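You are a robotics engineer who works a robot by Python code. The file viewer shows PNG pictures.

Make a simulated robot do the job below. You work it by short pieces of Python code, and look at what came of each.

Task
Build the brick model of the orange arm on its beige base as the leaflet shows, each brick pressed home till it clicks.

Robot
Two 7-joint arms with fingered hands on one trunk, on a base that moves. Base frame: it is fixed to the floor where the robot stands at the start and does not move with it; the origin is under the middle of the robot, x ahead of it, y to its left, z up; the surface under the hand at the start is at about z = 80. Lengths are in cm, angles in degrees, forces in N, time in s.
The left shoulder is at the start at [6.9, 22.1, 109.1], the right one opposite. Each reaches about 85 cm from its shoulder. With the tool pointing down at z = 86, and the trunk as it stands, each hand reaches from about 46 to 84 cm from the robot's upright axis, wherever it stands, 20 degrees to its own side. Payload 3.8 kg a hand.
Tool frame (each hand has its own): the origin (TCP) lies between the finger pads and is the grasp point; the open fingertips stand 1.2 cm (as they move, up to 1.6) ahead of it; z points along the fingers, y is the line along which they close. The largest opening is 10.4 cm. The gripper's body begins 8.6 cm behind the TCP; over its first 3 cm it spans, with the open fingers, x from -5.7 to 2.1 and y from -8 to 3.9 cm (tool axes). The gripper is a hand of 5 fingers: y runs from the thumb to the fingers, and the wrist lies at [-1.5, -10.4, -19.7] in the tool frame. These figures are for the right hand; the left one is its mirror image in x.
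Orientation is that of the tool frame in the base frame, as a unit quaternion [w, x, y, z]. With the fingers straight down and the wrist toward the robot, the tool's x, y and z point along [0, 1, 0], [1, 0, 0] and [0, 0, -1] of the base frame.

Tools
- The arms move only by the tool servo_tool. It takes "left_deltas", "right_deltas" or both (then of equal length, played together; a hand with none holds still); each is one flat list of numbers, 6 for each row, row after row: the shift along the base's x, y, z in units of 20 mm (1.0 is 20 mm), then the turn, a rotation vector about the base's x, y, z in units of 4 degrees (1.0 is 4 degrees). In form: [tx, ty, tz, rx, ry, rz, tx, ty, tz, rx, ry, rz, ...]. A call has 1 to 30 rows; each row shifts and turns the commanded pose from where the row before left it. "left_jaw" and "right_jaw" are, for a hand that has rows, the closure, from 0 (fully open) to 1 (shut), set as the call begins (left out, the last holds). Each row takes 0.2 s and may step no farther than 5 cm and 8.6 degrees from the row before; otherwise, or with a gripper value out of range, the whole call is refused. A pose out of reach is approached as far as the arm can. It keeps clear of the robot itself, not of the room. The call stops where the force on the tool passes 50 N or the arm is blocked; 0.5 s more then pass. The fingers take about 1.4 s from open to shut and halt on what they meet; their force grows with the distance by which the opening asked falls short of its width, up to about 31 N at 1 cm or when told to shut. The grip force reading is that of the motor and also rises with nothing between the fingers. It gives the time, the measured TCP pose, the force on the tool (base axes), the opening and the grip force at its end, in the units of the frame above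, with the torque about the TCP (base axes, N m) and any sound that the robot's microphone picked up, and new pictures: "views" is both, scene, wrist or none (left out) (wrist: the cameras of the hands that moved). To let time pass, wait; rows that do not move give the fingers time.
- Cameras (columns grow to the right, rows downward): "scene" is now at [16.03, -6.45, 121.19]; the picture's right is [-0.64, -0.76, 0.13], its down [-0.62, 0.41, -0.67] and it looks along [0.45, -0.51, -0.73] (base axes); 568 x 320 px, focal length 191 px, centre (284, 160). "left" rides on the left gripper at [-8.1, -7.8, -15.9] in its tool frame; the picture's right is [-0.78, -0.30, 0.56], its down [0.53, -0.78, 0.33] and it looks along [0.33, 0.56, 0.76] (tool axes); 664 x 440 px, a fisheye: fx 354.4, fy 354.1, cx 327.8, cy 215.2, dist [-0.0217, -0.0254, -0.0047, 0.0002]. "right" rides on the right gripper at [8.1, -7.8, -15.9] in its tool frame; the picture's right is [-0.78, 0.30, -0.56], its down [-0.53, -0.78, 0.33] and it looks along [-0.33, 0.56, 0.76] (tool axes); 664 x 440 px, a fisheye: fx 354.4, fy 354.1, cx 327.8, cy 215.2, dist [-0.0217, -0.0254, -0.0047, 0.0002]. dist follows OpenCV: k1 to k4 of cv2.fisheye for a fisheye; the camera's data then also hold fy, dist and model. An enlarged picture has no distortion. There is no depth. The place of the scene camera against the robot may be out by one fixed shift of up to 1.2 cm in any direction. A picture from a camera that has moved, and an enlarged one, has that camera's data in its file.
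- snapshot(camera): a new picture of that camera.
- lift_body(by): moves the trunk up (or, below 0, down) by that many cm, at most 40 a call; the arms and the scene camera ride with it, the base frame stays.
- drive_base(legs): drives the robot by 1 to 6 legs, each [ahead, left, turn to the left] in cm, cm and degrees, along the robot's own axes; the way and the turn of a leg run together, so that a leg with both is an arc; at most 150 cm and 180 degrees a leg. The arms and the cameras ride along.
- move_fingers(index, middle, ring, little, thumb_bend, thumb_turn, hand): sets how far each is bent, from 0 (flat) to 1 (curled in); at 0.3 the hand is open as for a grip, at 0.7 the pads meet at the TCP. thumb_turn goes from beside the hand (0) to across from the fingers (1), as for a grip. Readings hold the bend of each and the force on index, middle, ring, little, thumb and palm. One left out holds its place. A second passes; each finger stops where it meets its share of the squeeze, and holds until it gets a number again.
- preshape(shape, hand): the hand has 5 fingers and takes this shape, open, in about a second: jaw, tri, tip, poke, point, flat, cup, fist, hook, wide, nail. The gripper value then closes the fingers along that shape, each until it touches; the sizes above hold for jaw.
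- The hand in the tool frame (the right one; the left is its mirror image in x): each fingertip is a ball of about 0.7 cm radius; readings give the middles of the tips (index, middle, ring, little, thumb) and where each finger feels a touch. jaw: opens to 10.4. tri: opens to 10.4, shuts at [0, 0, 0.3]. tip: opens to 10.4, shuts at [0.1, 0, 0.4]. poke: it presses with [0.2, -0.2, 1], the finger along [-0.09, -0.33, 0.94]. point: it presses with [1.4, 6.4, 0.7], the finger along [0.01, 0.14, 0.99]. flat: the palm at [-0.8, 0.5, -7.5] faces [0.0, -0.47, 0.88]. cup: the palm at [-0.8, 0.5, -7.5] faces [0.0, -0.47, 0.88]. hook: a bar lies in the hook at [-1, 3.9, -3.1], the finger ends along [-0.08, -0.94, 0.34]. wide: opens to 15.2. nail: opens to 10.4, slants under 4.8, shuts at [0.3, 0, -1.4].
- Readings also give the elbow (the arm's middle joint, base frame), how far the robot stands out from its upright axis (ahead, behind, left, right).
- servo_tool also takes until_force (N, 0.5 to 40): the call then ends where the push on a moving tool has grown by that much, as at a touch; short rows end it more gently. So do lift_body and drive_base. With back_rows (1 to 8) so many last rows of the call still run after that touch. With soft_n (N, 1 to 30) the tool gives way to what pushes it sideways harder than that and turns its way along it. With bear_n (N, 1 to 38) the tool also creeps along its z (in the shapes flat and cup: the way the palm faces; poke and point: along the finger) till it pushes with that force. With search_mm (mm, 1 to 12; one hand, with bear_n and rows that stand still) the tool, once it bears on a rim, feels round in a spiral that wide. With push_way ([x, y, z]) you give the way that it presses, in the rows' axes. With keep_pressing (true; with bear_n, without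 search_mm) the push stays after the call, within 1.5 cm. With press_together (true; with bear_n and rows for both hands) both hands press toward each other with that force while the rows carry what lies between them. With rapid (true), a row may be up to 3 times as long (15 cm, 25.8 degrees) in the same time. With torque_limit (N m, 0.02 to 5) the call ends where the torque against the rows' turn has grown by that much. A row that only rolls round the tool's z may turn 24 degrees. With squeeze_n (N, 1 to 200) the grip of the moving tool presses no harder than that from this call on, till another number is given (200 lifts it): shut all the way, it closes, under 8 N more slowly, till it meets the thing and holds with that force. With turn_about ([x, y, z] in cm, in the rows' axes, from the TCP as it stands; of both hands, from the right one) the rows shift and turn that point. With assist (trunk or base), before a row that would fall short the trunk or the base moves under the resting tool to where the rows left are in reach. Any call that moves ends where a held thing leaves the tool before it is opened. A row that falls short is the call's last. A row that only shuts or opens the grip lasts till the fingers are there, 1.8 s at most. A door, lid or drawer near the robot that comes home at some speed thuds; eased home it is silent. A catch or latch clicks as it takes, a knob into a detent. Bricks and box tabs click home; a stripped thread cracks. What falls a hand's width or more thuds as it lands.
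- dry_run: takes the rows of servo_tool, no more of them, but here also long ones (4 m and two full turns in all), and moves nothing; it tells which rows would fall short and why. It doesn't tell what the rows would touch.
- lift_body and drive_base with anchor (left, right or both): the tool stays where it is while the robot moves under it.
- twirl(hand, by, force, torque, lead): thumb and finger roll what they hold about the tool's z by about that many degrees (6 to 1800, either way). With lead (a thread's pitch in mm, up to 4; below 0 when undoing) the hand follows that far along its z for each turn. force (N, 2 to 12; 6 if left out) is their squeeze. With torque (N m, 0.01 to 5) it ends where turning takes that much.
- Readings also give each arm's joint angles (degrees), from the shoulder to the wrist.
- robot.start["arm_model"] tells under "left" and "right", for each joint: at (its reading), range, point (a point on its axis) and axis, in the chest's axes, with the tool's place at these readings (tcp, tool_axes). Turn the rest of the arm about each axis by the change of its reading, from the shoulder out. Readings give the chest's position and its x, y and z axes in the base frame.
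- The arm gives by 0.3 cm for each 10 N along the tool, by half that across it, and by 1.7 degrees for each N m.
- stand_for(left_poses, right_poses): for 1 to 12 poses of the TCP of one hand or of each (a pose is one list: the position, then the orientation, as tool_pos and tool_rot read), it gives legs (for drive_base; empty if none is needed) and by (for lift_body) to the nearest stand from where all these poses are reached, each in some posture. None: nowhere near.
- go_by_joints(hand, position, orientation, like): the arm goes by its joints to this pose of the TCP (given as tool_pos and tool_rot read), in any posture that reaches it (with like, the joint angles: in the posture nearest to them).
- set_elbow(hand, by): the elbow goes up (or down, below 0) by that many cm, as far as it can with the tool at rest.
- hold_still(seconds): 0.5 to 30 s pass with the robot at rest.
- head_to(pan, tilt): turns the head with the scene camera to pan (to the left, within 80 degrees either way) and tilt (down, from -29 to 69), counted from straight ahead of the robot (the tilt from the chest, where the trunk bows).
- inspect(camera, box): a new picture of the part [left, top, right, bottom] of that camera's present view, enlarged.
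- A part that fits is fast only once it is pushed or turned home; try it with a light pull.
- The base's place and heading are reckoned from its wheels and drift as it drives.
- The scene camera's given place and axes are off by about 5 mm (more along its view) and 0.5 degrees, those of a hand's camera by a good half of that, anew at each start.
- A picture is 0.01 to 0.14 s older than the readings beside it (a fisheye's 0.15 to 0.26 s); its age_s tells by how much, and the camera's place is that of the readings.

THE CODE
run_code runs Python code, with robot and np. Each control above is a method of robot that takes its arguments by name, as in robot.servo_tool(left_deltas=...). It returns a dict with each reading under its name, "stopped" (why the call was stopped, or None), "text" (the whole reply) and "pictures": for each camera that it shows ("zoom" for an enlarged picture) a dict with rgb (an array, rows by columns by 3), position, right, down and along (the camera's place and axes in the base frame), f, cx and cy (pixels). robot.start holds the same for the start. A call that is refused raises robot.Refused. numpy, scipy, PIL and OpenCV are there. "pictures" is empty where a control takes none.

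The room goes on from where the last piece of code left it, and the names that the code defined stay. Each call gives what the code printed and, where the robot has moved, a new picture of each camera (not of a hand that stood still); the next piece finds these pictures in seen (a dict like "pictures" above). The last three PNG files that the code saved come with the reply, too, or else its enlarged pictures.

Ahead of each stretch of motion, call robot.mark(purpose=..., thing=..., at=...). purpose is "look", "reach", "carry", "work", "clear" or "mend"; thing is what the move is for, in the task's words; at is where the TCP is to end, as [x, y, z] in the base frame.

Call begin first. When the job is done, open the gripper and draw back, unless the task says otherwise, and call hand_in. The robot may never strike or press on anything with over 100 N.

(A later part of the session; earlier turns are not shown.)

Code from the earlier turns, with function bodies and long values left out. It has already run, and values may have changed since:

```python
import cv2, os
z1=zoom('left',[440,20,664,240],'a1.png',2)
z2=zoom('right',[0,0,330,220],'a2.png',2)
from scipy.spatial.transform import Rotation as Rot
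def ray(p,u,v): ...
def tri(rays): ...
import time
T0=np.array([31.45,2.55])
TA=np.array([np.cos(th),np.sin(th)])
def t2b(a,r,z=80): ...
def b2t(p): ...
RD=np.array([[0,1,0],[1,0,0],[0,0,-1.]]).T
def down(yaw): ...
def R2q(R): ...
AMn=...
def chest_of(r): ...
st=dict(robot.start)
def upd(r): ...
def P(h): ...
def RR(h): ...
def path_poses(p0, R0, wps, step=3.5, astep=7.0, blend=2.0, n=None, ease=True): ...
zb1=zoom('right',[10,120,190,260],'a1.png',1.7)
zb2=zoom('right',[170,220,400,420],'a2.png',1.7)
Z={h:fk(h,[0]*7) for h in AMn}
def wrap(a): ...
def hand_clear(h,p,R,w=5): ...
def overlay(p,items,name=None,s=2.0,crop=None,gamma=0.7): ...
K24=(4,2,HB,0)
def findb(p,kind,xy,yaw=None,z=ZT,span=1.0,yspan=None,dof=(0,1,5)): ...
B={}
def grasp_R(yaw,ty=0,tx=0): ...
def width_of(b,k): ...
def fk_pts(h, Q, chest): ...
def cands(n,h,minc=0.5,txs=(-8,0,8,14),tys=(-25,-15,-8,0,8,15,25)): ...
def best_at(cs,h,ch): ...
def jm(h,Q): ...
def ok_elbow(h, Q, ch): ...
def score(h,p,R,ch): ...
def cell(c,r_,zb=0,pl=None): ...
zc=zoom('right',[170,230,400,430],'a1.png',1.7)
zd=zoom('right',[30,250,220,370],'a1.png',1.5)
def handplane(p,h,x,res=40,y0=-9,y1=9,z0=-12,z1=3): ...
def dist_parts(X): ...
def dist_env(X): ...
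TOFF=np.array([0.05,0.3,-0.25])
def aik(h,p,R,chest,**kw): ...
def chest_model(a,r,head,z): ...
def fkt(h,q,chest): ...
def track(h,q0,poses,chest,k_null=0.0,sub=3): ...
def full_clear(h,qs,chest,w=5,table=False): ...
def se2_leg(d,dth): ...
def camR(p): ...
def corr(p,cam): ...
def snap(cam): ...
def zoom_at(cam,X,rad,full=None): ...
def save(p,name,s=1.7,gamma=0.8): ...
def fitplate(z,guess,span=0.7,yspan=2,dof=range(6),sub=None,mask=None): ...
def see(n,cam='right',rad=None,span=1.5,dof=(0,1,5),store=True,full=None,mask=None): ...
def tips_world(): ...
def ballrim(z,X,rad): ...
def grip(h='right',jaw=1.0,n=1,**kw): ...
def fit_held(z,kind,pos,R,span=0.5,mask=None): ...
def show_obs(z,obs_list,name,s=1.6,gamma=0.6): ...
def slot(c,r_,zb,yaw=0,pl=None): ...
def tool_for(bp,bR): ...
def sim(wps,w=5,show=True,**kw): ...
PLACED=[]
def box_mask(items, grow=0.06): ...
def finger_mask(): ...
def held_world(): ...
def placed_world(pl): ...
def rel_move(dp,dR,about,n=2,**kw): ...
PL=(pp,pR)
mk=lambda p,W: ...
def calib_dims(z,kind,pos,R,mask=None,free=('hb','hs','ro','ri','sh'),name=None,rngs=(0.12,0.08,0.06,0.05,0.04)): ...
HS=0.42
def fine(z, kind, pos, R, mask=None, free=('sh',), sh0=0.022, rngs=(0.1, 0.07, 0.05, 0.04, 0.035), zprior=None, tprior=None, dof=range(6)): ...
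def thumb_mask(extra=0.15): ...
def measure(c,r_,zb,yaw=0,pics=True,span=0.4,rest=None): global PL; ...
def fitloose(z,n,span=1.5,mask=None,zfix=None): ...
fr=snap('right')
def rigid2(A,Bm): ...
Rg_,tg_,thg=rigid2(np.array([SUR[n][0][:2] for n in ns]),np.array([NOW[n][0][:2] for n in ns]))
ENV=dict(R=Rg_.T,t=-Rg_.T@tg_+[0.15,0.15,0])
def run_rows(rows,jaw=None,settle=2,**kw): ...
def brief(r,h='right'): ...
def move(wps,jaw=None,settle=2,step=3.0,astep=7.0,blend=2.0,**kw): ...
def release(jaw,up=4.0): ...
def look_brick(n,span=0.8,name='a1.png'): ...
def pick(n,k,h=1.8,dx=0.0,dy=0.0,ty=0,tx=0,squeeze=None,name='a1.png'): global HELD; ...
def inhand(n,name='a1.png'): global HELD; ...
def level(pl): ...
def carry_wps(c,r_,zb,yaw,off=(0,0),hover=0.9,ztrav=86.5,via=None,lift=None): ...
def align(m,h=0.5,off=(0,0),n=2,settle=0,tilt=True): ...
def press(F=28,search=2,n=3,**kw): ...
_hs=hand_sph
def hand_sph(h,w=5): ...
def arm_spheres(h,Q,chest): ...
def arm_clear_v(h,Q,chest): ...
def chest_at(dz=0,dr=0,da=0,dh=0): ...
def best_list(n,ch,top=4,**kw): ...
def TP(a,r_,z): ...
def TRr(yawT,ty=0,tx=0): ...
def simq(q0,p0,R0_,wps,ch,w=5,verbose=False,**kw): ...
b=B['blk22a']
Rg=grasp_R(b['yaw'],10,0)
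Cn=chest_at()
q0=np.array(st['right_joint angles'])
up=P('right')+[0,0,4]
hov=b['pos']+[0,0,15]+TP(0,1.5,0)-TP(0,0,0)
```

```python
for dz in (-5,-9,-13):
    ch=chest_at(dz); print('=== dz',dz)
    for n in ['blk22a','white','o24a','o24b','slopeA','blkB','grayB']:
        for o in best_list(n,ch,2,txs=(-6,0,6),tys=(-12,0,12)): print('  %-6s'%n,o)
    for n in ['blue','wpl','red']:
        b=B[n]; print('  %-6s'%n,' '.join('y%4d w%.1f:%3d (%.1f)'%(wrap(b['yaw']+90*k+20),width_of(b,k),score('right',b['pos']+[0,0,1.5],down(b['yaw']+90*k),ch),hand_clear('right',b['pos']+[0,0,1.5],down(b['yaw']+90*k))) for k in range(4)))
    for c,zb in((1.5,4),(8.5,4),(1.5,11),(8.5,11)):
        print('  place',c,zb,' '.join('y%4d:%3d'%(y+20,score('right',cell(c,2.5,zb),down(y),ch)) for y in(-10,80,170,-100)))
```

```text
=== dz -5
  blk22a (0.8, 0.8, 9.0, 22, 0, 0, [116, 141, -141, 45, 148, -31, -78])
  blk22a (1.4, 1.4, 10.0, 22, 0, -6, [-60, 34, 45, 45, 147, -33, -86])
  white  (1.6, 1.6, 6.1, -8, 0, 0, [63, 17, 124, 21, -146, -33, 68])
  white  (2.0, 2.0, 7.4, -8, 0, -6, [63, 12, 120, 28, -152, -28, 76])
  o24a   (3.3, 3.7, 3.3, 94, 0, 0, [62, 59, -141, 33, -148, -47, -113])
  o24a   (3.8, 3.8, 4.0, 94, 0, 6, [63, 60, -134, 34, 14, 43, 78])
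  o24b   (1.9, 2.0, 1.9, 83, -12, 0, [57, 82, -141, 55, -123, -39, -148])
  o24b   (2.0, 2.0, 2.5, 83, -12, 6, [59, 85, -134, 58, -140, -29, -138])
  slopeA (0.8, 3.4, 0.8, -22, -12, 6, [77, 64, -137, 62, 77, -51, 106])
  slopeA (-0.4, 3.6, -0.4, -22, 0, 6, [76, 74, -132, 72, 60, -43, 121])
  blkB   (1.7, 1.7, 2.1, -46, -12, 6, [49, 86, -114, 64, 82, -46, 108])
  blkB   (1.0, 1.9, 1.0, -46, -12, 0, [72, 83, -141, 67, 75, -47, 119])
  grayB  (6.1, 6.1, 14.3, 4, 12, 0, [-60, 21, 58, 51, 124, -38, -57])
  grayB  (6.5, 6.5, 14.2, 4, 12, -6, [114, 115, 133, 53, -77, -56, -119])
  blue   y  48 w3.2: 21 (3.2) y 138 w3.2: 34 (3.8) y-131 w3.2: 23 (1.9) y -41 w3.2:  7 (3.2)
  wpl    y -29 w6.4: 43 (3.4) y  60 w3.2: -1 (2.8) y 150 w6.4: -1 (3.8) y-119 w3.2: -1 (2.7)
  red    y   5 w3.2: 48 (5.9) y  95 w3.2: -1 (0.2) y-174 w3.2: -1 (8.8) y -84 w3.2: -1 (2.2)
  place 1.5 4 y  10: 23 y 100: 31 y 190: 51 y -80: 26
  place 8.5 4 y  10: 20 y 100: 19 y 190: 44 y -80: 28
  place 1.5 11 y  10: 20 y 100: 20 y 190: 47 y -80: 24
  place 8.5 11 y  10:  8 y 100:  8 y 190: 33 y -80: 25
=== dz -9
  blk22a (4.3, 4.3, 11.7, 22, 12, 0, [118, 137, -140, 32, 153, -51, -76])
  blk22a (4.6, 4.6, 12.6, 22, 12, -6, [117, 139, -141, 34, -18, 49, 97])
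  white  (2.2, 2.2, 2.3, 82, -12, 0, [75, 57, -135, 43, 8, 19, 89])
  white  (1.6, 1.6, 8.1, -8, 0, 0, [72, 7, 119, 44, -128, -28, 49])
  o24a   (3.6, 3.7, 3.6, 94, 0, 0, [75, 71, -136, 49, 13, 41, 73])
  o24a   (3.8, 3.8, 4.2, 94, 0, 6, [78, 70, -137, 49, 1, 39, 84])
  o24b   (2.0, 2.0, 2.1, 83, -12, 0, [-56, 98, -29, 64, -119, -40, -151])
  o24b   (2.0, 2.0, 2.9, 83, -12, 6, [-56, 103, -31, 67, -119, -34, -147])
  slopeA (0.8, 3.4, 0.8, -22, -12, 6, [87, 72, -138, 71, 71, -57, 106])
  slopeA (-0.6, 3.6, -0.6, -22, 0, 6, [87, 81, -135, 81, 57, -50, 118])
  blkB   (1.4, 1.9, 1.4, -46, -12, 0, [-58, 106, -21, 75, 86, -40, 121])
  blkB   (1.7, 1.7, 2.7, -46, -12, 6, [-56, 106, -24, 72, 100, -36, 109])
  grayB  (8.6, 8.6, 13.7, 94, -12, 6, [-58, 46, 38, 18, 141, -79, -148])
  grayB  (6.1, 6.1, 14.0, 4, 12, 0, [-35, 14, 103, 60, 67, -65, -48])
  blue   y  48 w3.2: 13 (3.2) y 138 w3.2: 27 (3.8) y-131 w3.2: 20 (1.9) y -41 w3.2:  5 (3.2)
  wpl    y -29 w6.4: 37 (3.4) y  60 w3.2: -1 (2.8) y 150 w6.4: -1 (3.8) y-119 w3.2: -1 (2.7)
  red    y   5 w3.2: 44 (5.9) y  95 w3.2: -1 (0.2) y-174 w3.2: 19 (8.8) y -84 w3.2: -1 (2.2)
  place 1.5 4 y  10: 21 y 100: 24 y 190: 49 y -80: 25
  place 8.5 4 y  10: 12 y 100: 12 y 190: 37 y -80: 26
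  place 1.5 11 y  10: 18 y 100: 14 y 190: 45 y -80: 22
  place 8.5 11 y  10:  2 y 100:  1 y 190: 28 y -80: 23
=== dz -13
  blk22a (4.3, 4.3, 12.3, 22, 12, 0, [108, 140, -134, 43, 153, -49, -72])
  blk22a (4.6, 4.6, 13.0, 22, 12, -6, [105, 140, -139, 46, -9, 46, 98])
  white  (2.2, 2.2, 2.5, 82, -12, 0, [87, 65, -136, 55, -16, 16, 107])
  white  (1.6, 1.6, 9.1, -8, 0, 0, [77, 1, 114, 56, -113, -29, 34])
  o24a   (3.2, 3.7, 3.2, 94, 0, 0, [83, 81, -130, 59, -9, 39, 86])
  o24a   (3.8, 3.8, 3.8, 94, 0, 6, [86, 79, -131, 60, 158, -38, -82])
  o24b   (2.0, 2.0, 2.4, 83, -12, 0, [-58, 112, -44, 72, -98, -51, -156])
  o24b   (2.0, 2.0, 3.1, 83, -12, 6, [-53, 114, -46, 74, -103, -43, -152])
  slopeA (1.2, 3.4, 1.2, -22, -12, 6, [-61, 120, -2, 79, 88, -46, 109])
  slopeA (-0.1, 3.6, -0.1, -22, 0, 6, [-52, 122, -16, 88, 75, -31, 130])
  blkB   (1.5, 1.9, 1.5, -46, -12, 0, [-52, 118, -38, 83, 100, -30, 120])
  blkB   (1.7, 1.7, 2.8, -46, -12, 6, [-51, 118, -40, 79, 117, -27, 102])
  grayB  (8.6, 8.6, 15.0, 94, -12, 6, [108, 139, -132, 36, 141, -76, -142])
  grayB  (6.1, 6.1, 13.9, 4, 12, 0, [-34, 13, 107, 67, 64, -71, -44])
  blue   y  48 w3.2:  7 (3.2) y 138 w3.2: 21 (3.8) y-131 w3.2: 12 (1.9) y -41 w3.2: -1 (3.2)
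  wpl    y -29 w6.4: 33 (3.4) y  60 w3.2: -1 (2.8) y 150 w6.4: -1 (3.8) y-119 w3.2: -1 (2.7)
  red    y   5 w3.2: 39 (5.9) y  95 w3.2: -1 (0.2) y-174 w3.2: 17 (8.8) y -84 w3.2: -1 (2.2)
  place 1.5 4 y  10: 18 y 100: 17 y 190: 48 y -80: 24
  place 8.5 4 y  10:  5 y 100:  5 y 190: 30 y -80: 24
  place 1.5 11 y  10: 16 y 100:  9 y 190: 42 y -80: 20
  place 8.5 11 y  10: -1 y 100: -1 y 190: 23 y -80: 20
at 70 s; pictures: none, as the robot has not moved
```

```python
def dist_model(X):
    d=np.full(len(X),99.)
    for k,pos,R in placed_world(level(PL)):
        L=(X-pos)@R; lo=np.array([-k[0]*0.8,-k[1]*0.8,0]); hi=np.array([k[0]*0.8,k[1]*0.8,k[2]+HS])
        d=np.minimum(d,np.linalg.norm(np.maximum(np.maximum(lo-L,L-hi),0),axis=1))
    return d
def fk_tool_v(Q,chest):
    cp,cR=chest; S,E,M,W=fk_pts('right',Q,chest); p0,R0_,pts0,_=Z['right']
    R7=Rot.from_euler('YXZ',np.stack([-Q[:,0],-Q[:,1],-Q[:,2]],1),degrees=True)*Rot.from_euler('YZY',np.stack([-Q[:,3],-Q[:,4],-Q[:,5]],1),degrees=True)*Rot.from_euler('Z',-Q[:,6:7],degrees=True)
    R=cR@R7.as_matrix()@R0_; wt=R0_.T@(pts0[5]-p0)
    return W-R@wt+R@TOFF,R
def self_clear(X,chest):
    cp,cR=chest; L=(X-cp)@cR
    torso=np.hypot(np.hypot(np.maximum(np.abs(L[:,0]+1)-3,0),np.maximum(np.abs(L[:,1])-5,0))-10,0)*np.sign(np.hypot(np.maximum(np.abs(L[:,0]+1)-3,0),np.maximum(np.abs(L[:,1])-5,0))-10)
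    return np.where(L[:,2]<28,torso,np.hypot(np.maximum(torso,0),L[:,2]-28))
def clr(Q,chest,w=5,held=0.0,low=True):
    # per posture: env clearance of arm and hand, clearance over table things, self clearance
    Q=np.atleast_2d(Q); p,R=fk_tool_v(Q,chest); s=hand_sph('right',w)
    if held: s=np.vstack([s,[0,0,1.0,held]])
    X=p[:,None]+np.einsum('nij,kj->nki',R,s[:,:3]); Xf=X.reshape(-1,3); n=len(Q)
    env=np.minimum((dist_env(Xf).reshape(n,-1)-s[:,3]).min(1),arm_clear_v('right',Q,chest))
    lowc=(np.minimum(Xf[:,2]-82.4,dist_model(Xf)).reshape(n,-1)-s[:,3]).min(1)
    Xa,ra=arm_spheres('right',Q,chest); idx=list(range(18))+[22,23]
    sc=np.minimum((self_clear(Xf,chest).reshape(n,-1)-s[:,3]).min(1),(self_clear(Xa[:,idx].reshape(-1,3),chest).reshape(n,-1)-ra[idx]).min(1))
    return env,lowc,sc
def jpath(qa,qb,chest,w=5,held=0.0,n=25):
    Q=qa+(qb-qa)*np.linspace(0,1,n)[:,None]; env,lowc,sc=clr(Q,chest,w,held); p,R=fk_tool_v(Q,chest)
    d=p[-1]-p[0]; t=np.clip((p-p[0])@d/(d@d+1e-9),0,1); dev=np.linalg.norm(p-p[0]-t[:,None]*d,axis=1).max()
    return dict(env=env.min(),envmid=env[2:-2].min(),low=lowc.min(),self=sc.min(),dev=dev,sink=min(p[0,2],p[-1,2])-p[:,2].min(),dq=np.abs(qb-qa).max(),L=np.linalg.norm(np.diff(p,axis=0),axis=1).sum(),tilt=np.degrees(np.arccos(np.clip(-R[:,2,2],-1,1))).max())
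def fm(d): return ' '.join('%s %.1f'%(k,v) for k,v in d.items())
Cn=chest_of(st); q0=np.array(st['right_joint angles']); print(fk_tool_v(q0[None],Cn)[0],P('right'),clr(q0,Cn))
def servo_ok(qs): return (np.abs(qs[:,5]).min()>12)&(qs[:,3].min()>22)
def plan_pick(n,ch,qstart,exits,grasps,w,top=5,minj=10,verbose=True):
    b=B[n]; res=[]
    for (k,ty,tx) in grasps:
        Rg=grasp_R(b['yaw']+90*k,ty,tx); g=b['pos']+[0,0,1.7 if b['kind'][2]>1 else 1.2]
        Qg=aik('right',g,Rg,ch,phis=np.arange(0,360,10),margin=minj)
        if len(Qg)==0: continue
        e=clr(Qg,ch,w)[0]; Qg=Qg[(e>0.3)&(np.abs(Qg[:,5])>12)]
        for ie,ex in enumerate(exits):
            wps=ex(g,b['yaw']+90*k,ty,tx); ps=path_poses(g,Rg,wps,step=3,ease=False)
            for qg in Qg:
                qs,er=track('right',qg,ps,ch,sub=1)
                qs=np.vstack([qg,qs])
                if er.max()>0.1 or not servo_ok(qs): continue
                env,_,sc=clr(qs,ch,w); mj=jm('right',qs).min()
                if env.min()<0.3 or mj<minj-3 or sc.min()<1: continue
                for iq,qa in enumerate(qstart):
                    j=jpath(qa,qs[-1],ch,w)
                    if j['env']<2 or j['low']<0.8 or j['self']<1.5 or j['dev']>18.5 or j['sink']>4: continue
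                    sc_=min(env.min(),3)*2+min(j['env'],5)*0.6+min(mj,25)*0.12-j['dq']*0.02-j['L']*0.02-0.04*abs(ty)-0.1*abs(tx)-0.3*iq
                    res.append(dict(s=sc_,k=k,ty=ty,tx=tx,ie=ie,iq=iq,qg=qg,qpre=qs[-1],wps=wps,g=g,Rg=Rg,env=env.min(),mj=mj,j=j))
    res.sort(key=lambda r:-r['s'])
    for r in res[:top]: print('s %.1f k%d ty%d tx%d exit%d start%d env %.1f mj %.0f'%(r['s'],r['k'],r['ty'],r['tx'],r['ie'],r['iq'],r['env'],r['mj']),r['qg'].round(),r['qpre'].round(),fm(r['j']))
    return res
def starts(ch,heights):
    out=[]; p0,R0_,_,_=fkt('right',q0,ch)
    for z in heights: out.append(track('right',q0,path_poses(p0,R0_,[(np.r_[P('right')[:2],z],RR('right'))],ease=False),ch)[0][-1])
    return out
ch=chest_at(-7); qst=starts(ch,[87,94,102]); print(qst)
vert=lambda z:(lambda g,y,ty,tx:[(np.r_[g[:2],z],grasp_R(y,ty,tx))])
t=time.time(); res=plan_pick('blk22a',ch,qst,[vert(88),vert(98),vert(111)],[(0,10,0),(0,14,0),(0,6,0)],5); print(time.time()-t)
```

```text
[[ 36.51 -16.83  82.75]] [ 36.54 -17.14  82.46] (array([8.34]), array([-0.89]), array([10.83]))
[array([ -3.21,  88.37, -49.63, 133.11,   6.97, -27.8 ,  59.27]), array([  2.06, 102.13, -47.42, 143.55,  15.45, -27.27,  62.52]), array([ -3.47, 124.81, -30.16, 143.58,  54.07,  -8.49,  46.53])]
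5.223822116851807
at 70 s; pictures: none, as the robot has not moved
```

```python
b=B['blk22a']; Rg=grasp_R(b['yaw'],10,0); g=b['pos']+[0,0,1.7]
Qg=aik('right',g,Rg,ch,phis=np.arange(0,360,15),margin=8)
for qg in Qg:
    e=clr(qg,ch)[0][0]
    if e<1: continue
    for z in (90,111):
        qs,er=track('right',qg,path_poses(g,Rg,[(np.r_[g[:2],z],Rg)],ease=False),ch,sub=1)
        print(qg.round(),'e %.1f'%e,z,qs[-1].round(),'err %.2f mj %.0f q6min %.0f env %.1f'%(er.max(),jm('right',qs).min(),np.abs(qs[:,5]).min(),clr(qs,ch)[0].min()),fm(jpath(qst[0],qs[-1],ch)))
```

```text
6.] e 3.7 111 [ -30.   44.  128.   72. -138.  110.  136.] err 0.01 mj 5 q6min 79 env 4.0 env -4.1 envmid -4.1 low 2.9 self 10.3 dev 48.2 sink 0.0 dq 178.1 L 143.7 tilt 57.6
[ -20.   41.  135.   32. -152.   75.  103.] e 3.7 90 [ -13.   39.  131.   55. -154.   91.  112.] err 0.01 mj 10 q6min 81 env 3.9 env -12.3 envmid -12.3 low 2.9 self 10.3 dev 61.1 sink 0.0 dq 180.2 L 171.0 tilt 75.2
[ -20.   41.  135.   32. -152.   75.  103.] e 3.7 111 [ -19.   51.  133.   72. -155.  115.  128.] err 0.01 mj 0 q6min 82 env 4.0 env -5.5 envmid -5.5 low 2.9 self 10.3 dev 53.6 sink 0.0 dq 182.7 L 154.9 tilt 66.7
[ -26.   67. -117.   32.  113.   67.   79.] e 3.7 90 [ -23.   85. -119.   55.  108.   74.   73.] err 0.01 mj 28 q6min 70 env 3.9 env -3.5 envmid -3.5 low -12.5 self 10.3 dev 20.0 sink 13.9 dq 101.5 L 80.0 tilt 44.3
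[ -26.   67. -117.   32.  113.   67.   79.] e 3.7 111 [ -29.  108. -129.   72.  104.   92.   81.] err 0.01 mj 18 q6min 70 env 4.0 env -1.9 envmid -1.9 low -6.9 self 10.3 dev 23.3 sink 8.4 dq 119.5 L 88.9 tilt 48.1
[-38.  68. -92.  32.  99.  63.  78.] e 3.7 90 [-45.  86. -94.  55. 105.  72.  73.] err 0.00 mj 21 q6min 66 env 3.9 env -3.7 envmid -3.7 low -12.4 self 10.3 dev 19.3 sink 13.8 dq 99.9 L 79.0 tilt 43.0
[-38.  68. -92.  32.  99.  63.  78.] e 3.7 111 [ -57.  103. -113.   72.  116.   99.   84.] err 0.01 mj 9 q6min 66 env 4.0 env -0.9 envmid -0.9 low -6.9 self 10.1 dev 25.8 sink 8.2 dq 126.9 L 93.2 tilt 52.9
[-49.  68. -67.  32.  84.  59.  78.] e 3.7 90 [-62.  86. -74.  55. 103.  71.  73.] err 0.01 mj 3 q6min 62 env 3.9 env -3.5 envmid -3.5 low -12.4 self 10.3 dev 19.0 sink 13.9 dq 98.8 L 78.5 tilt 42.1
[-49.  68. -67.  32.  84.  59.  78.] e 3.7 111 [ -66.  102. -107.   72.  119.  101.   85.] err 0.01 mj 0 q6min 63 env 4.0 env -1.1 envmid -1.1 low -6.9 self 10.0 dev 26.3 sink 8.2 dq 128.5 L 94.1 tilt 53.9
[-58.  65. -45.  32.  69.  56.  79.] e 3.7 90 [-64.  85. -72.  55. 103.  71.  73.] err 0.00 mj 2 q6min 63 env 3.9 env -3.5 envmid -3.5 low -12.4 self 10.3 dev 18.9 sink 13.9 dq 98.7 L 78.5 tilt 42.1
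[-58.  65. -45.  32.  69.  56.  79.] e 3.7 111 [ -66.  102. -107.   72.  118.  101.   85.] err 0.01 mj 0 q6min 64 env 4.0 env -1.1 envmid -1.1 low -6.9 self 10.0 dev 26.3 sink 8.2 dq 128.4 L 94.1 tilt 53.8
[ 122.  138. -137.   32.  146.  -49.  -76.] e 3.7 90 [  99.  143. -127.   55.  149.  -44.  -66.] err 0.00 mj 4 q6min 44 env 3.9 env -3.2 envmid -3.2 low 1.1 self 10.3 dev 22.5 sink 1.5 dq 141.6 L 87.9 tilt 36.0
[ 122.  138. -137.   32.  146.  -49.  -76.] e 3.7 111 [  68.  147. -107.   65.  158.  -58.  -54.] err 1.42 mj 0 q6min 44 env 3.9 env -3.3 envmid -3.3 low 0.6 self 10.3 dev 18.3 sink 1.9 dq 150.7 L 81.8 tilt 41.8
[160. 139. -45.  32.  28. -75. -77.] e 3.7 90 [167. 142. -50.  55.  26. -91. -68.] err 0.01 mj 3 q6min 81 env 3.9 env -8.2 envmid -8.2 low 2.9 self 10.3 dev 69.1 sink 0.0 dq 170.1 L 203.6 tilt 83.2
[160. 139. -45.  32.  28. -75. -77.] e 3.7 111 [ 161.  129.  -47.   72.   25. -115.  -52.] err 0.01 mj 0 q6min 82 env 4.0 env -4.5 envmid -4.5 low 2.9 self 10.3 dev 55.1 sink 0.0 dq 164.6 L 168.7 tilt 77.3
[162. 115.  41.  32. -53. -70. -99.] e 3.7 90 [ 169.   96.   47.   55.  -69.  -75. -106.] err 0.00 mj 1 q6min 73 env 3.9 env 5.1 envmid 8.9 low 2.9 self 10.3 dev 91.3 sink 0.0 dq 172.3 L 272.6 tilt 122.0
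[162. 115.  41.  32. -53. -70. -99.] e 3.7 111 [155.  71.  49.  72. -79. -90. -99.] err 0.01 mj 10 q6min 71 env 4.0 env 6.7 envmid 9.4 low 2.9 self 10.3 dev 75.0 sink 0.0 dq 158.7 L 231.5 tilt 118.4
[ 154.  113.   63.   32.  -67.  -67. -101.] e 3.7 90 [ 157.   95.   61.   55.  -72.  -74. -107.] err 0.01 mj 13 q6min 70 env 3.9 env 5.1 envmid 8.9 low 2.9 self 10.3 dev 91.6 sink 0.0 dq 165.9 L 273.8 tilt 122.8
[ 154.  113.   63.   32.  -67.  -67. -101.] e 3.7 111 [151.  72.  51.  72. -77. -92. -99.] err 0.01 mj 13 q6min 70 env 4.0 env 6.7 envmid 9.1 low 2.9 self 10.3 dev 74.6 sink 0.0 dq 158.0 L 230.1 tilt 117.5
[ 142.  112.   88.   32.  -81.  -63. -102.] e 3.7 90 [ 135.   94.   86.   55.  -75.  -72. -107.] err 0.00 mj 30 q6min 66 env 3.9 env 5.1 envmid 8.8 low 2.9 self 10.3 dev 92.0 sink 0.0 dq 166.4 L 275.6 tilt 123.9
[ 142.  112.   88.   32.  -81.  -63. -102.] e 3.7 111 [123.  77.  67.  72. -64. -99. -96.] err 0.01 mj 16 q6min 66 env 4.0 env 6.7 envmid 7.9 low 2.9 self 10.3 dev 72.4 sink 0.0 dq 155.4 L 221.8 tilt 112.0
[ 131.  112.  113.   32.  -96.  -59. -102.] e 3.7 90 [ 112.   95.  113.   55.  -78.  -71. -108.] err 0.00 mj 33 q6min 62 env 3.9 env 5.1 envmid 8.7 low 2.9 self 10.3 dev 92.4 sink 0.0 dq 166.8 L 277.8 tilt 125.1
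[ 131.  112.  113.   32.  -96.  -59. -102.] e 3.7 111 [  94.   78.   88.   72.  -55. -104.  -93.] err 0.01 mj 11 q6min 63 env 4.0 env 6.7 envmid 7.2 low 2.9 self 10.3 dev 70.6 sink 0.0 dq 152.5 L 214.4 tilt 107.9
[ 122.  115.  135.   32. -111.  -56. -101.] e 3.7 90 [  88.   96.  141.   55.  -83.  -68. -108.] err 0.01 mj 6 q6min 58 env 3.9 env 5.1 envmid 8.6 low 2.9 self 10.3 dev 93.3 sink 0.0 dq 190.8 L 282.2 tilt 127.3
[ 122.  115.  135.   32. -111.  -56. -101.] e 3.7 111 [  65.   77.  108.   72.  -46. -108.  -90.] err 0.01 mj 5 q6min 58 env 4.0 env 4.6 envmid 4.6 low 2.9 self 10.3 dev 68.4 sink 0.0 dq 157.8 L 205.7 tilt 102.8
[ 122.  138. -137.   32.  -34.   49.  104.] e 3.7 90 [  99.  143. -127.   55.  -31.   44.  114.] err 0.00 mj 4 q6min 44 env 3.9 env -5.2 envmid -5.2 low 2.8 self 10.3 dev 31.9 sink 0.1 dq 102.6 L 102.2 tilt 22.1
[ 122.  138. -137.   32.  -34.   49.  104.] e 3.7 111 [  54.  147. -116.   72.    3.   50.  113.] err 0.01 mj 0 q6min 44 env 3.9 env -3.7 envmid -3.7 low 1.8 self 10.3 dev 19.7 sink 1.2 dq 78.1 L 83.6 tilt 10.0
[ 160.  139.  -45.   32. -152.   75.  103.] e 3.7 90 [ 167.  141.  -49.   55. -154.   91.  112.] err 0.01 mj 3 q6min 81 env 3.9 env -6.5 envmid -6.5 low 2.9 self 10.3 dev 71.6 sink 0.0 dq 170.0 L 201.8 tilt 89.9
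[ 160.  139.  -45.   32. -152.   75.  103.] e 3.7 111 [ 161.  129.  -47.   72. -155.  115.  128.] err 0.01 mj 0 q6min 82 env 4.0 env -2.0 envmid -2.0 low 2.9 self 10.3 dev 57.3 sink 0.0 dq 164.6 L 166.5 tilt 76.7
[162. 115.  41.  32. 127.  70.  81.] e 3.7 90 [169.  96.  47.  55. 111.  75.  74.] err 0.00 mj 1 q6min 73 env 3.9 env 5.1 envmid 12.5 low 2.9 self 10.3 dev 97.5 sink 0.0 dq 172.2 L 290.8 tilt 144.1
[162. 115.  41.  32. 127.  70.  81.] e 3.7 111 [156.  71.  49.  72. 101.  90.  81.] err 0.01 mj 10 q6min 71 env 4.0 env 6.7 envmid 13.8 low 2.9 self 10.3 dev 82.2 sink 0.0 dq 158.9 L 250.2 tilt 130.9
[154. 113.  63.  32. 113.  67.  79.] e 3.7 90 [157.  95.  61.  55. 108.  74.  73.] err 0.01 mj 13 q6min 70 env 3.9 env 5.1 envmid 12.6 low 2.9 self 10.3 dev 97.7 sink 0.0 dq 160.0 L 291.6 tilt 144.5
[154. 113.  63.  32. 113.  67.  79.] e 3.7 111 [151.  72.  51.  72. 104.  92.  81.] err 0.01 mj 13 q6min 70 env 4.0 env 6.7 envmid 13.7 low 2.9 self 10.3 dev 82.0 sink 0.0 dq 154.6 L 249.2 tilt 130.7
[142. 112.  88.  32.  99.  63.  78.] e 3.7 90 [135.  94.  86.  55. 105.  72.  73.] err 0.00 mj 30 q6min 66 env 3.9 env 5.1 envmid 12.6 low 2.9 self 10.3 dev 97.9 sink 0.0 dq 138.1 L 292.7 tilt 145.0
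[142. 112.  88.  32.  99.  63.  78.] e 3.7 111 [123.  77.  67.  72. 116.  99.  84.] err 0.01 mj 16 q6min 66 env 4.0 env 6.7 envmid 13.2 low 2.9 self 10.3 dev 80.7 sink 0.0 dq 126.9 L 243.8 tilt 130.6
[131. 112. 113.  32.  84.  59.  78.] e 3.7 90 [112.  95. 113.  55. 102.  71.  72.] err 0.00 mj 33 q6min 62 env 3.9 env 5.1 envmid 12.7 low 2.9 self 10.3 dev 98.2 sink 0.0 dq 162.3 L 294.3 tilt 145.4
[131. 112. 113.  32.  84.  59.  78.] e 3.7 111 [ 94.  78.  88.  72. 125. 104.  87.] err 0.01 mj 11 q6min 63 env 4.0 env 6.7 envmid 12.3 low 2.9 self 10.3 dev 79.6 sink 0.0 dq 137.2 L 239.3 tilt 131.6
[122. 115. 135.  32.  69.  56.  79.] e 3.7 90 [ 88.  96. 141.  55.  97.  68.  72.] err 0.01 mj 6 q6min 58 env 3.9 env 5.1 envmid 12.5 low 2.9 self 10.3 dev 98.8 sink 0.0 dq 190.8 L 297.3 tilt 146.0
[122. 115. 135.  32.  69.  56.  79.] e 3.7 111 [ 65.  78. 108.  72. 134. 108.  90.] err 0.01 mj 5 q6min 58 env 4.0 env 6.7 envmid 11.0 low 2.9 self 10.3 dev 78.4 sink 0.0 dq 157.8 L 234.1 tilt 133.8
at 70 s; pictures: none, as the robot has not moved
```

```python
for p_ in (z2,):
    if 'raw' not in p_: corr(p_,'right')
def ray_now(p,u,v):
    o,d=ray(p,u,v); return Rg_@o+tg_,Rg_@d
toT=lambda X:(np.r_[b2t(ENV['R']@X+ENV['t']),X[2]])
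p,e=tri([ray_now(zc,467/1.7,675/1.7),ray_now(zb2,957/1.7,790/1.7)]); print('TR',toT(p),e)
p,e=tri([ray_now(z2,1175/2,872/2),ray(fr,618,2),ray_now(z1,752/2,770/2)]); print('TL',toT(p),e)
p,e=tri([ray_now(z2,1175/2,872/2),ray(fr,618,2)]); print('TL',toT(p),e)
o,d=ray_now(zc,113/1.7,1026/1.7); print('BR',toT(o+d*(80.1-o[2])/d[2]))
o,d=ray_now(z2,885/2,1252/2); print('BL',toT(o+d*(80.1-o[2])/d[2]))
for (pp_,u,v) in [(zb1,0,653),(zb1,1128,1052),(zb2,0,420),(zc,0,520),(zd,0,227*1.7/1.5)]:
    o,d=ray_now(pp_,u/1.7,v/1.7); print('top back edge',toT(o+d*(105.8-o[2])/d[2]))
for (pp_,u,v) in [(zb1,30,25),(zb1,1128,690),(zb2,160,0),(zb2,840,418),(zc,675,478)]:
    o,d=ray_now(pp_,u/1.7,v/1.7); print('table back edge',toT(o+d*(79.95-o[2])/d[2]))
import shutil; print(shutil.which('gcc'),shutil.which('cc'),os.cpu_count())
```

```text
TR [ 39.98  61.67 106.6 ] [0.08, 0.08]
TL [ 36.89  19.98 105.91] [0.59, 0.72, 0.18]
TL [ 36.67  20.04 105.89] [0.64, 0.64]
BR [25.   63.04 80.1 ]
BL [21.78 20.89 80.1 ]
top back edge [ 37.54  29.12 105.8 ]
top back edge [ 39.1   46.33 105.8 ]
top back edge [ 38.85  42.96 105.8 ]
top back edge [ 38.94  45.89 105.8 ]
top back edge [ 36.83  20.26 105.8 ]
table back edge [58.01  0.94 79.95]
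table back edge [57.4  42.65 79.95]
table back edge [57.51 40.58 79.95]
table back edge [56.81 72.82 79.95]
table back edge [56.6  79.73 79.95]
None None 2
at 70 s; pictures: none, as the robot has not moved
```

```python
from scipy.interpolate import BSpline
LO,HI=AMn['right']['rng'][:,0],AMn['right']['rng'][:,1]
_p0,_R0,_pts0,_=Z['right']; _Sh=_pts0[1]; _E=_pts0[3]-_Sh; _Wv=_pts0[5]-_pts0[3]; _wt=_R0.T@(_pts0[5]-_p0)
def _rot(ax,a):
    c,s=np.cos(a),np.sin(a); R=np.zeros((len(a),3,3)); i,j=(ax+1)%3,(ax+2)%3
    R[:,ax,ax]=1;R[:,i,i]=c;R[:,j,j]=c;R[:,i,j]=-s;R[:,j,i]=s; return R
def fkJ(Q):
    a=-np.radians(Q); axs=[]; R=np.eye(3)[None]
    for i,ax in enumerate((1,0,2,1,2,1,2)):
        R=R@_rot(ax,a[:,i]); axs.append(-R[:,:,ax])
        if i==2: E=_Sh+R@_E
        if i==3: W=E+R@_Wv
    Rt=R@_R0; p=W+Rt@(TOFF-_wt); A=np.stack(axs,1)
    O=np.stack([np.broadcast_to(_Sh,E.shape)]*3+[E]+[W]*3,1)
    J=np.concatenate([np.cross(A,p[:,None]-O),20*A],2).transpose(0,2,1)
    return p,Rt,J
def btrack(q0,Pp,Rr,chest):
    cp,cR=chest; Pp=(Pp-cp)@cR; Rr=cR.T@Rr; n,T=Pp.shape[:2]; Q=np.tile(np.array(q0,float),(n,1)); out=np.zeros((n,T,7)); err=np.zeros((n,T))
    for t in range(T):
        for it in range(2):
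            p,R,J=fkJ(Q); D=Rr[:,t]@R.transpose(0,2,1); e=np.c_[Pp[:,t]-p,10*(D[:,2,1]-D[:,1,2]),10*(D[:,0,2]-D[:,2,0]),10*(D[:,1,0]-D[:,0,1])]
            w=np.ones((n,7))
            for k in range(2):
                Jw=J*w[:,None]; dq=np.degrees((Jw.transpose(0,2,1)@np.linalg.solve(Jw@J.transpose(0,2,1)+0.5*np.eye(6),e[...,None]))[...,0])
                if k==0: mg=np.where(dq>0,HI-Q,Q-LO); w=np.clip(mg/30,0.02,1)**2; w[:,3]=1
            Q=np.clip(Q+np.clip(dq,-25,25),LO,HI)
        out[:,t]=Q; err[:,t]=np.linalg.norm(e,axis=1)
    return out,err
def x2R(X):
    sh=X.shape[:-1]; X=X.reshape(-1,X.shape[-1]); a=np.radians(X[:,3:])
    return (_rot(2,a[:,0])@RD@_rot(1,a[:,1])@_rot(0,a[:,2])).reshape(sh+(3,3))
def R2x(p,R,near=None):
    e=Rot.from_matrix(RD.T@R).as_euler('ZYX',degrees=True); y=-e[0]
    if near is not None: y=near+wrap(y-near)
    return np.r_[p,y,e[1],e[2]]
def basis(nc,T):
    k=3; t=np.r_[[0]*k,np.linspace(0,1,nc-k+1),[1]*k]; return BSpline(t,np.eye(nc),k)(np.linspace(0,1,T))
def path_eval(X,q0,ch,w,held,need=2.5):
    n,T=X.shape[:2]; Q,err=btrack(q0,X[...,:3],x2R(X),ch); Qf=Q.reshape(-1,7)
    env,low,sc=[v.reshape(n,T) for v in clr(Qf,ch,w,held)]
    mj=np.minimum(Q-LO,HI-Q); mj[...,3]=np.minimum(mj[...,3]+8,Q[...,3]-10); mj=mj.min(2)
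    return Q,err,env,low,sc,mj
def optimise(x0,x1,q0,ch,init,w=5,held=0.0,need=2.5,gens=45,pop=40,T=36,seed=0,sig=1.0,extra=None,lowneed=1.5):
    rng=np.random.default_rng(seed); init=np.array(init,float); nc=len(init)+2; Bs=basis(nc,T); scale=np.array([3,3,3,12,3,2.])*sig
    mu=np.zeros(init.size); Cv=np.eye(init.size); best=(1e9,None); nel=pop//4; wts=np.log(nel+0.5)-np.log(np.arange(1,nel+1)); wts/=wts.sum()
    def cost(Zs):
        Cp=np.concatenate([np.tile(x0,(len(Zs),1,1)),init+Zs.reshape(len(Zs),-1,6)*scale,np.tile(x1,(len(Zs),1,1))],1); X=Bs@Cp
        Q,err,env,low,sc,mj=path_eval(X,q0,ch,w,held); d=np.diff(X,axis=1)
        dp=np.linalg.norm(d[...,:3],axis=2); L=np.sqrt(dp**2+0.2*(d[...,3:]**2).sum(2)).sum(1)
        dend=np.minimum(np.linalg.norm(X[...,:3]-x0[:3],axis=2),np.linalg.norm(X[...,:3]-x1[:3],axis=2)); dxy=np.minimum(np.linalg.norm(X[...,:2]-x0[:2],axis=2),np.linalg.norm(X[...,:2]-x1[:2],axis=2))
        nd=need+np.clip((dend-10)*0.06,0,1.5)
        lw=np.where(dxy<0.25,0,np.maximum(0,np.minimum(lowneed,-1.5+dxy*1.5)-low))
        dQ=np.abs(np.diff(Q,axis=1)).max(2)
        c=0.03*L+0.004*dQ.sum(1)+2*np.maximum(0,nd-env).max(1)+1.5*np.maximum(0,nd-env).mean(1)+4*np.maximum(0,1.2-env).max(1)+3*lw.max(1)+np.maximum(0,3-sc).max(1)+0.15*np.maximum(0,18-mj).max(1)+0.3*np.maximum(0,8-mj).max(1)+0.15*np.maximum(0,20-np.abs(Q[...,5])).max(1)+2*np.maximum(0,err-0.5).max(1)+0.05*np.maximum(0,np.abs(X[...,4:]).max((1,2))-20)
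        if extra is not None: c=c+extra(Q[:,-1])
        return c,Cp,(Q,err,env,low,sc,mj,X)
    for g in range(gens):
        Zs=rng.multivariate_normal(mu,Cv,pop,method='cholesky'); Zs[0]=mu
        if best[1] is not None: Zs[1]=best[1]
        c,_,_=cost(Zs); i=np.argsort(c)[:nel]
        if c[i[0]]<best[0]: best=(c[i[0]],Zs[i[0]].copy())
        D=Zs[i]-mu; mu=mu+wts@D; Cv=0.82*Cv+0.18*(D.T*wts)@D+1e-5*np.eye(len(mu))
    c,Cp,(Q,err,env,low,sc,mj,X)=cost(best[1][None])
    print('cost %.2f L %.0f env %.1f self %.1f mj %.0f q6 %.0f err %.2f'%(c[0],np.linalg.norm(np.diff(X[0,:,:3],axis=0),axis=1).sum(),env.min(),sc.min(),mj.min(),np.abs(Q[...,5]).min(),err.max()),'qend',Q[0,-1].round())
    return dict(c=c[0],Cp=Cp[0],Q=Q[0],env=env[0],low=low[0],mj=mj[0],X=X[0])
def showpath(o,k=3):
    for i in list(range(0,len(o['X'])-1,k))+[len(o['X'])-1]:
        x=o['X'][i]; print('   ',toT(x[:3]).round(1),np.r_[x[3]+20,x[4:]].round(),o['Q'][i].round(),'env %.1f low %.1f'%(o['env'][i],o['low'][i]))
def XT(a,r_,z,yawT,ty=0,tx=0): return np.r_[TP(a,r_,z),yawT-20,ty,tx]
ch=chest_at(-7); x0=R2x(P('right')+[0,0,4],RR('right')); qs0=qst[0]
x1=np.r_[b['pos']+[0,0,6],b['yaw'],10,0]
t=time.time(); o=optimise(x0,x1,qs0,ch,[XT(18,10,92,90),XT(40,10,112,70),XT(48,45,116,45),XT(46,73,114,22,8),XT(46,72,96,22,10)]); print(time.time()-t); showpath(o)
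```

```text
cost 8.38 L 123 env 4.1 self 10.3 mj 4 q6 28 err 0.49 qend [162. 143. -54.  47.  34. -83. -69.]
4.229522228240967
    [11.3 16.5 86.5] [100.  -1.  -0.] [ -3.  87. -50. 132.   6. -28.  59.] env 9.7 low 2.3
    [17.1 13.  93.6] [86. -2.  1.] [  3.  97. -43. 136.  24. -35.  64.] env 9.8 low 9.6
    [ 20.9  12.3 102.4] [73. -3.  1.] [ 11. 111. -35. 141.  44. -40.  69.] env 10.6 low 18.6
    [ 24.3  14.7 110.8] [60. -3.  2.] [ 23. 129. -33. 144.  70. -39.  66.] env 11.0 low 27.1
    [ 28.   20.3 117.4] [50. -4.  3.] [ 44. 138. -42. 143.  90. -49.  50.] env 10.9 low 33.6
    [ 32.1  28.1 122. ] [41. -5.  3.] [ 69. 141. -52. 139.  95. -66.  37.] env 14.0 low 38.1
    [ 36.2  37.  124.8] [35. -4.  3.] [ 93. 143. -61. 131.  91. -85.  23.] env 16.5 low 40.9
    [ 39.9  46.  125.6] [32. -2.  2.] [112. 143. -64. 120.  85. -98.   7.] env 13.5 low 41.9
    [ 42.7  54.6 123.8] [30.  1.  0.] [ 126.  143.  -63.  107.   76. -105.   -8.] env 10.6 low 40.1
    [ 44.1  62.6 118.4] [26.  8. -1.] [ 138.  143.  -61.   93.   66. -109.  -23.] env 9.0 low 34.7
    [ 44.2  69.  109.1] [21. 14. -1.] [ 150.  143.  -55.   77.   52. -108.  -38.] env 7.3 low 25.3
    [44.8 71.9 96.2] [19. 16. -1.] [157. 143. -52.  60.  39. -97. -55.] env 8.0 low 12.4
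    [46.2 70.7 85.9] [22. 10.  0.] [162. 143. -54.  47.  34. -83. -69.] env 4.1 low 2.2
at 70 s; pictures: none, as the robot has not moved
```

```python
def hop_cost(QA,QB,ch,w,held,n=14,need=4.0):
    m=len(QA); Q=QA[:,None]+(QB-QA)[:,None]*np.linspace(0,1,n)[None,:,None]; Qf=Q.reshape(-1,7)
    env,low,sc=[v.reshape(m,n) for v in clr(Qf,ch,w,held)]; p,R=fk_tool_v(Qf,ch); p=p.reshape(m,n,3)
    d=p[:,-1]-p[:,0]; t=np.clip(np.einsum('mnk,mk->mn',p-p[:,:1],d)/((d*d).sum(1)[:,None]+1e-9),0,1); dev=np.linalg.norm(p-p[:,:1]-t[...,None]*d[:,None],axis=2).max(1)
    sink=np.minimum(p[:,0,2],p[:,-1,2])-p[...,2].min(1); L=np.linalg.norm(np.diff(p,axis=1),axis=2).sum(1); tilt=np.degrees(np.arccos(np.clip(-R[:,2,2],-1,1))).reshape(m,n).max(1)
    nd=np.minimum(need,np.minimum(env[:,:1],env[:,-1:])+0.6*np.minimum(np.arange(n),np.arange(n)[::-1])[None]); nl=np.minimum(3.0,np.minimum(low[:,:1],low[:,-1:])+0.4*np.minimum(np.arange(n),np.arange(n)[::-1])[None])
    pen=2*np.maximum(0,nd-env).max(1)+2*np.maximum(0,nl-low).max(1)+np.maximum(0,4-sc).max(1)+0.5*np.maximum(0,dev-15)+np.maximum(0,sink-3)+0.04*np.maximum(0,tilt-30)
    return pen+0.025*L+0.012*np.abs(QB-QA).max(1),pen,np.minimum(env.min(1),9),low.min(1)
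def plan_hops(qa,qb,ch,w=5,held=0.0,seed=0,gens=22,pop=36):
    c,pen,_,_=hop_cost(qa[None],qb[None],ch,w,held,n=25)
    if pen[0]<0.3: return c[0],[qb]
    rng=np.random.default_rng(seed); mu=(qa+qb)/2; Cv=np.eye(7)*20**2; best=(1e9,None); nel=9; wts=np.log(nel+0.5)-np.log(np.arange(1,nel+1)); wts/=wts.sum()
    for g in range(gens):
        V=np.clip(rng.multivariate_normal(mu,Cv,pop,method='cholesky'),LO+6,HI-6); A=np.tile(qa,(pop,1)); Bq=np.tile(qb,(pop,1))
        c1,_,e1,l1=hop_cost(np.vstack([A,V]),np.vstack([V,Bq]),ch,w,held); ev,lv,_=clr(V,ch,w,held)
        cc=c1[:pop]+c1[pop:]+2*np.maximum(0,4.5-ev)+2*np.maximum(0,3.5-lv)+0.6; i=np.argsort(cc)[:nel]
        if cc[i[0]]<best[0]: best=(cc[i[0]],V[i[0]].copy())
        D=V[i]-mu; mu=mu+wts@D; Cv=0.7*Cv+0.3*(D.T*wts)@D+1e-3*np.eye(7)
    return (c[0],[qb]) if c[0]<best[0] else (best[0],[best[1],qb])
def descr(qa,hops,ch,w=5,held=0.0):
    for qb in hops:
        p,R=fk_tool_v(qb[None],ch); x=R2x(p[0],R[0]); print('   ->',qb.round(),toT(p[0]).round(1),np.r_[x[3]+20,x[4:]].round(),fm(jpath(qa,qb,ch,w,held,n=40))); qa=qb
def grasp_postures(g,Rg,exit_wps,ch,w,minj=12,minenv=0.5,step=10):
    Qg=aik('right',g,Rg,ch,phis=np.arange(0,360,step),margin=minj); out=[]
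    if len(Qg)==0: return out
    Qg=Qg[(clr(Qg,ch,w)[0]>minenv)&(np.abs(Qg[:,5])>15)]
    ps=path_poses(g,Rg,exit_wps,step=1.5,astep=4,ease=False); Pp=np.array([p for p,_ in ps]); Rr=np.array([R for _,R in ps])
    for qg in Qg:
        qs,er=btrack(qg,Pp[None],Rr[None],ch); qs=np.vstack([qg,qs[0]]); env,_,sc=clr(qs,ch,w); mj=jm('right',qs[:,:]).min()
        if er.max()>0.3 or not servo_ok(qs) or env.min()<minenv or mj<minj-3 or sc.min()<1.5: continue
        out.append(dict(qg=qg,qpre=qs[-1],env=env.min(),mj=mj,qs=qs))
    return out
def choose(gp,qa,ch,w,top=4,maxn=10,held=0.0):
    gp=sorted(gp,key=lambda r:np.abs(r['qpre']-qa).max()*0.02-min(r['env'],3)*1.5-min(r['mj'],25)*0.1)[:maxn]
    for r in gp:
        r['c'],r['hops']=plan_hops(qa,r['qpre'],ch,w,held); r['s']=r['c']-min(r['env'],3)*1.5-min(r['mj'],25)*0.1+r.get('extra',0)
    gp.sort(key=lambda r:r['s'])
    for r in gp[:top]: print('s %.1f c %.1f env %.1f mj %.0f'%(r['s'],r['c'],r['env'],r['mj']),r.get('tag',''),r['qg'].round()); descr(qa,r['hops'],ch,w,held)
    return gp
t=time.time(); gp=[]
for z in (88,98):
    for r_ in grasp_postures(g,Rg,[(np.r_[g[:2],z],Rg)],ch,5): r_['tag']=z; gp.append(r_)
print(len(gp)); gp=choose(gp,qs0,ch,5,maxn=14); print(time.time()-t)
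```

```text
70
s -1.0 c 6.0 env 3.7 mj 30 88 [-32.  36. 104.  32.  65. -68. -70.]
   -> [ -59.   30.   96.  132.  113. -107.  -67.] [ 26.   39.3 115.1] [128.  -7.   7.] env 6.1 envmid 6.1 low 2.9 self 10.3 dev 12.9 sink 0.0 dq 145.5 L 52.7 tilt 10.2
   -> [-34.  29. 104.  51.  63. -75. -58.] [46.2 70.7 88. ] [22. 10.  0.] env 4.0 envmid 4.0 low 4.2 self 17.5 dev 13.8 sink 0.0 dq 81.0 L 56.4 tilt 12.9
s -0.3 c 6.7 env 3.7 mj 26 88 [-36.  35.  96.  32.  74. -65. -69.]
   -> [ -60.   29.   99.  136.  103. -101.   26.] [ 25.2  36.7 117. ] [36. 22. 20.] env 5.1 envmid 5.1 low 2.9 self 10.3 dev 15.2 sink 0.0 dq 148.6 L 55.5 tilt 29.5
   -> [-40.  29.  97.  51.  73. -71. -56.] [46.2 70.7 88. ] [22. 10.  0.] env 3.8 envmid 3.8 low 4.2 self 17.5 dev 13.4 sink 0.0 dq 85.0 L 58.5 tilt 29.3
s 2.7 c 9.7 env 3.7 mj 30 98 [ -30.   68. -109.   32.  108.   66.   79.]
   -> [  11.  139. -140.  138.  107.   63.    4.] [ 23.7  62.1 101.8] [15. -8. -7.] env 6.8 envmid 6.8 low 0.7 self 8.9 dev 12.3 sink 2.0 dq 100.5 L 57.2 tilt 37.4
   -> [ -33.   96. -113.   66.  107.   80.   74.] [46.2 70.7 98. ] [22. 10. -0.] env 4.1 envmid 4.1 low 14.2 self 19.2 dev 4.5 sink 0.0 dq 72.2 L 26.6 tilt 11.5
s 2.8 c 9.5 env 3.7 mj 21 88 [ -23.   67. -125.   32.  117.   68.   80.]
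   -> [  11.  141. -141.  138.   27.   68.   -8.] [  4.8  49.5 105.5] [ 97.   9. -16.] env 9.3 envmid 9.3 low 0.8 self 8.6 dev 11.3 sink 2.1 dq 96.2 L 47.2 tilt 24.8
   -> [ -18.   81. -126.   51.  111.   73.   74.] [46.2 70.7 88. ] [22. 10. -0.] env 3.9 envmid 3.9 low 4.2 self 11.2 dev 8.8 sink 0.0 dq 86.7 L 53.8 tilt 19.7
17.90902805328369
at 70 s; pictures: none, as the robot has not moved
```

```python
qpre=gp[0]['qpre'].copy()
r=release(0.27)
Cn=chest_of(st); qa=np.array(st['right_joint angles'])
best=min([plan_hops(qa,qpre,Cn,7.5,seed=s,gens=30) for s in range(3)],key=lambda x:x[0]); print(best[0]); descr(qa,best[1],Cn,7.5)
```

```text
pos [36.51, -17.36, 86.17] ypr [80.13  0.29 -0.6 ] F [-0.2, -0.3, -0.2] T [0.02, -0.01, -0.04] w 7.36 ff [0.0, 0.1, 0.0, 0.0, 0.1, 0.1] q [-2.1, 73.5, -53.7, 118.6, 6.2, -25.6, 50.3] t 71.7
   stopped: None {}
5.41713264961437
   -> [-53.  28.  75. 115. 127. -97. -73.] [ 25.7  35.  117.1] [124.   2. -27.] env 5.5 envmid 5.5 low 2.4 self 10.7 dev 8.1 sink 0.0 dq 128.6 L 45.3 tilt 26.9
   -> [-34.  29. 104.  51.  63. -75. -58.] [46.1 71.7 94.7] [21. 10. -0.] env 4.0 envmid 4.0 low 10.9 self 17.5 dev 11.5 sink 0.0 dq 64.1 L 55.0 tilt 26.9
at 72 s; pictures: scene, right
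```

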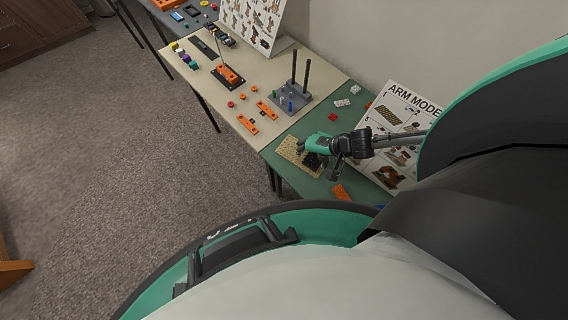

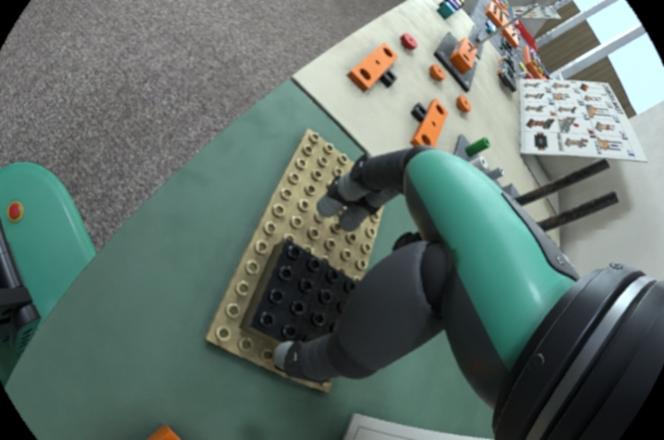

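```python
def hop(q,tol=8):
    Cn=chest_of(st); p,R=fk_tool_v(np.array(q)[None],Cn)
    r=upd(robot.go_by_joints(hand='right',position=[float(x) for x in p[0]],orientation=R2q(R[0]),like=[float(x) for x in q])); brief(r)
    d=np.abs(np.array(r['right_joint angles'])-q).max(); print('   off from planned posture %.1f'%d)
    return (not r['stopped']) and d<tol
THING='black 2x2 brick'
robot.mark(purpose='reach',thing=THING,at=[float(x) for x in B['blk22a']['pos']+[0,0,1.8]])
ok=hop(best[1][0])
if ok:
    descr(np.array(st['right_joint angles']),best[1][1:],chest_of(st),7.5)
    j=jpath(np.array(st['right_joint angles']),best[1][1],chest_of(st),7.5,n=40)
    if j['env']>3: ok=hop(best[1][1])
```

```text
pos [44.09, -39.3, 117.1] ypr [103.05 -26.74   1.75] F [0.2, -1.7, 0.4] T [-0.03, -0.01, 0.04] w 7.39 ff [0.0, 0.0, 0.1, 0.0, 0.0, 0.0] q [-52.2, 28.1, 75.1, 115.7, 126.5, -97.9, -72.7] t 75.6
   stopped: None {}
   off from planned posture 0.7
   -> [-34.  29. 104.  51.  63. -75. -58.] [46.1 71.7 95. ] [21. 10. -0.] env 4.0 envmid 4.0 low 11.2 self 17.5 dev 11.5 sink 0.0 dq 64.4 L 55.0 tilt 26.8
pos [51.06, -80.84, 94.95] ypr [ 1.26 -0.44 10.55] F [-0.3, 0.8, -1.0] T [-0.01, -0.02, 0.0] w 7.39 ff [0.0, 0.0, 0.1, 0.0, 0.2, 0.0] q [-34.7, 30.2, 104.0, 50.4, 64.0, -75.3, -57.4] t 78.0
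   stopped: None {}
   off from planned posture 0.9
at 78 s; pictures: scene, right
```

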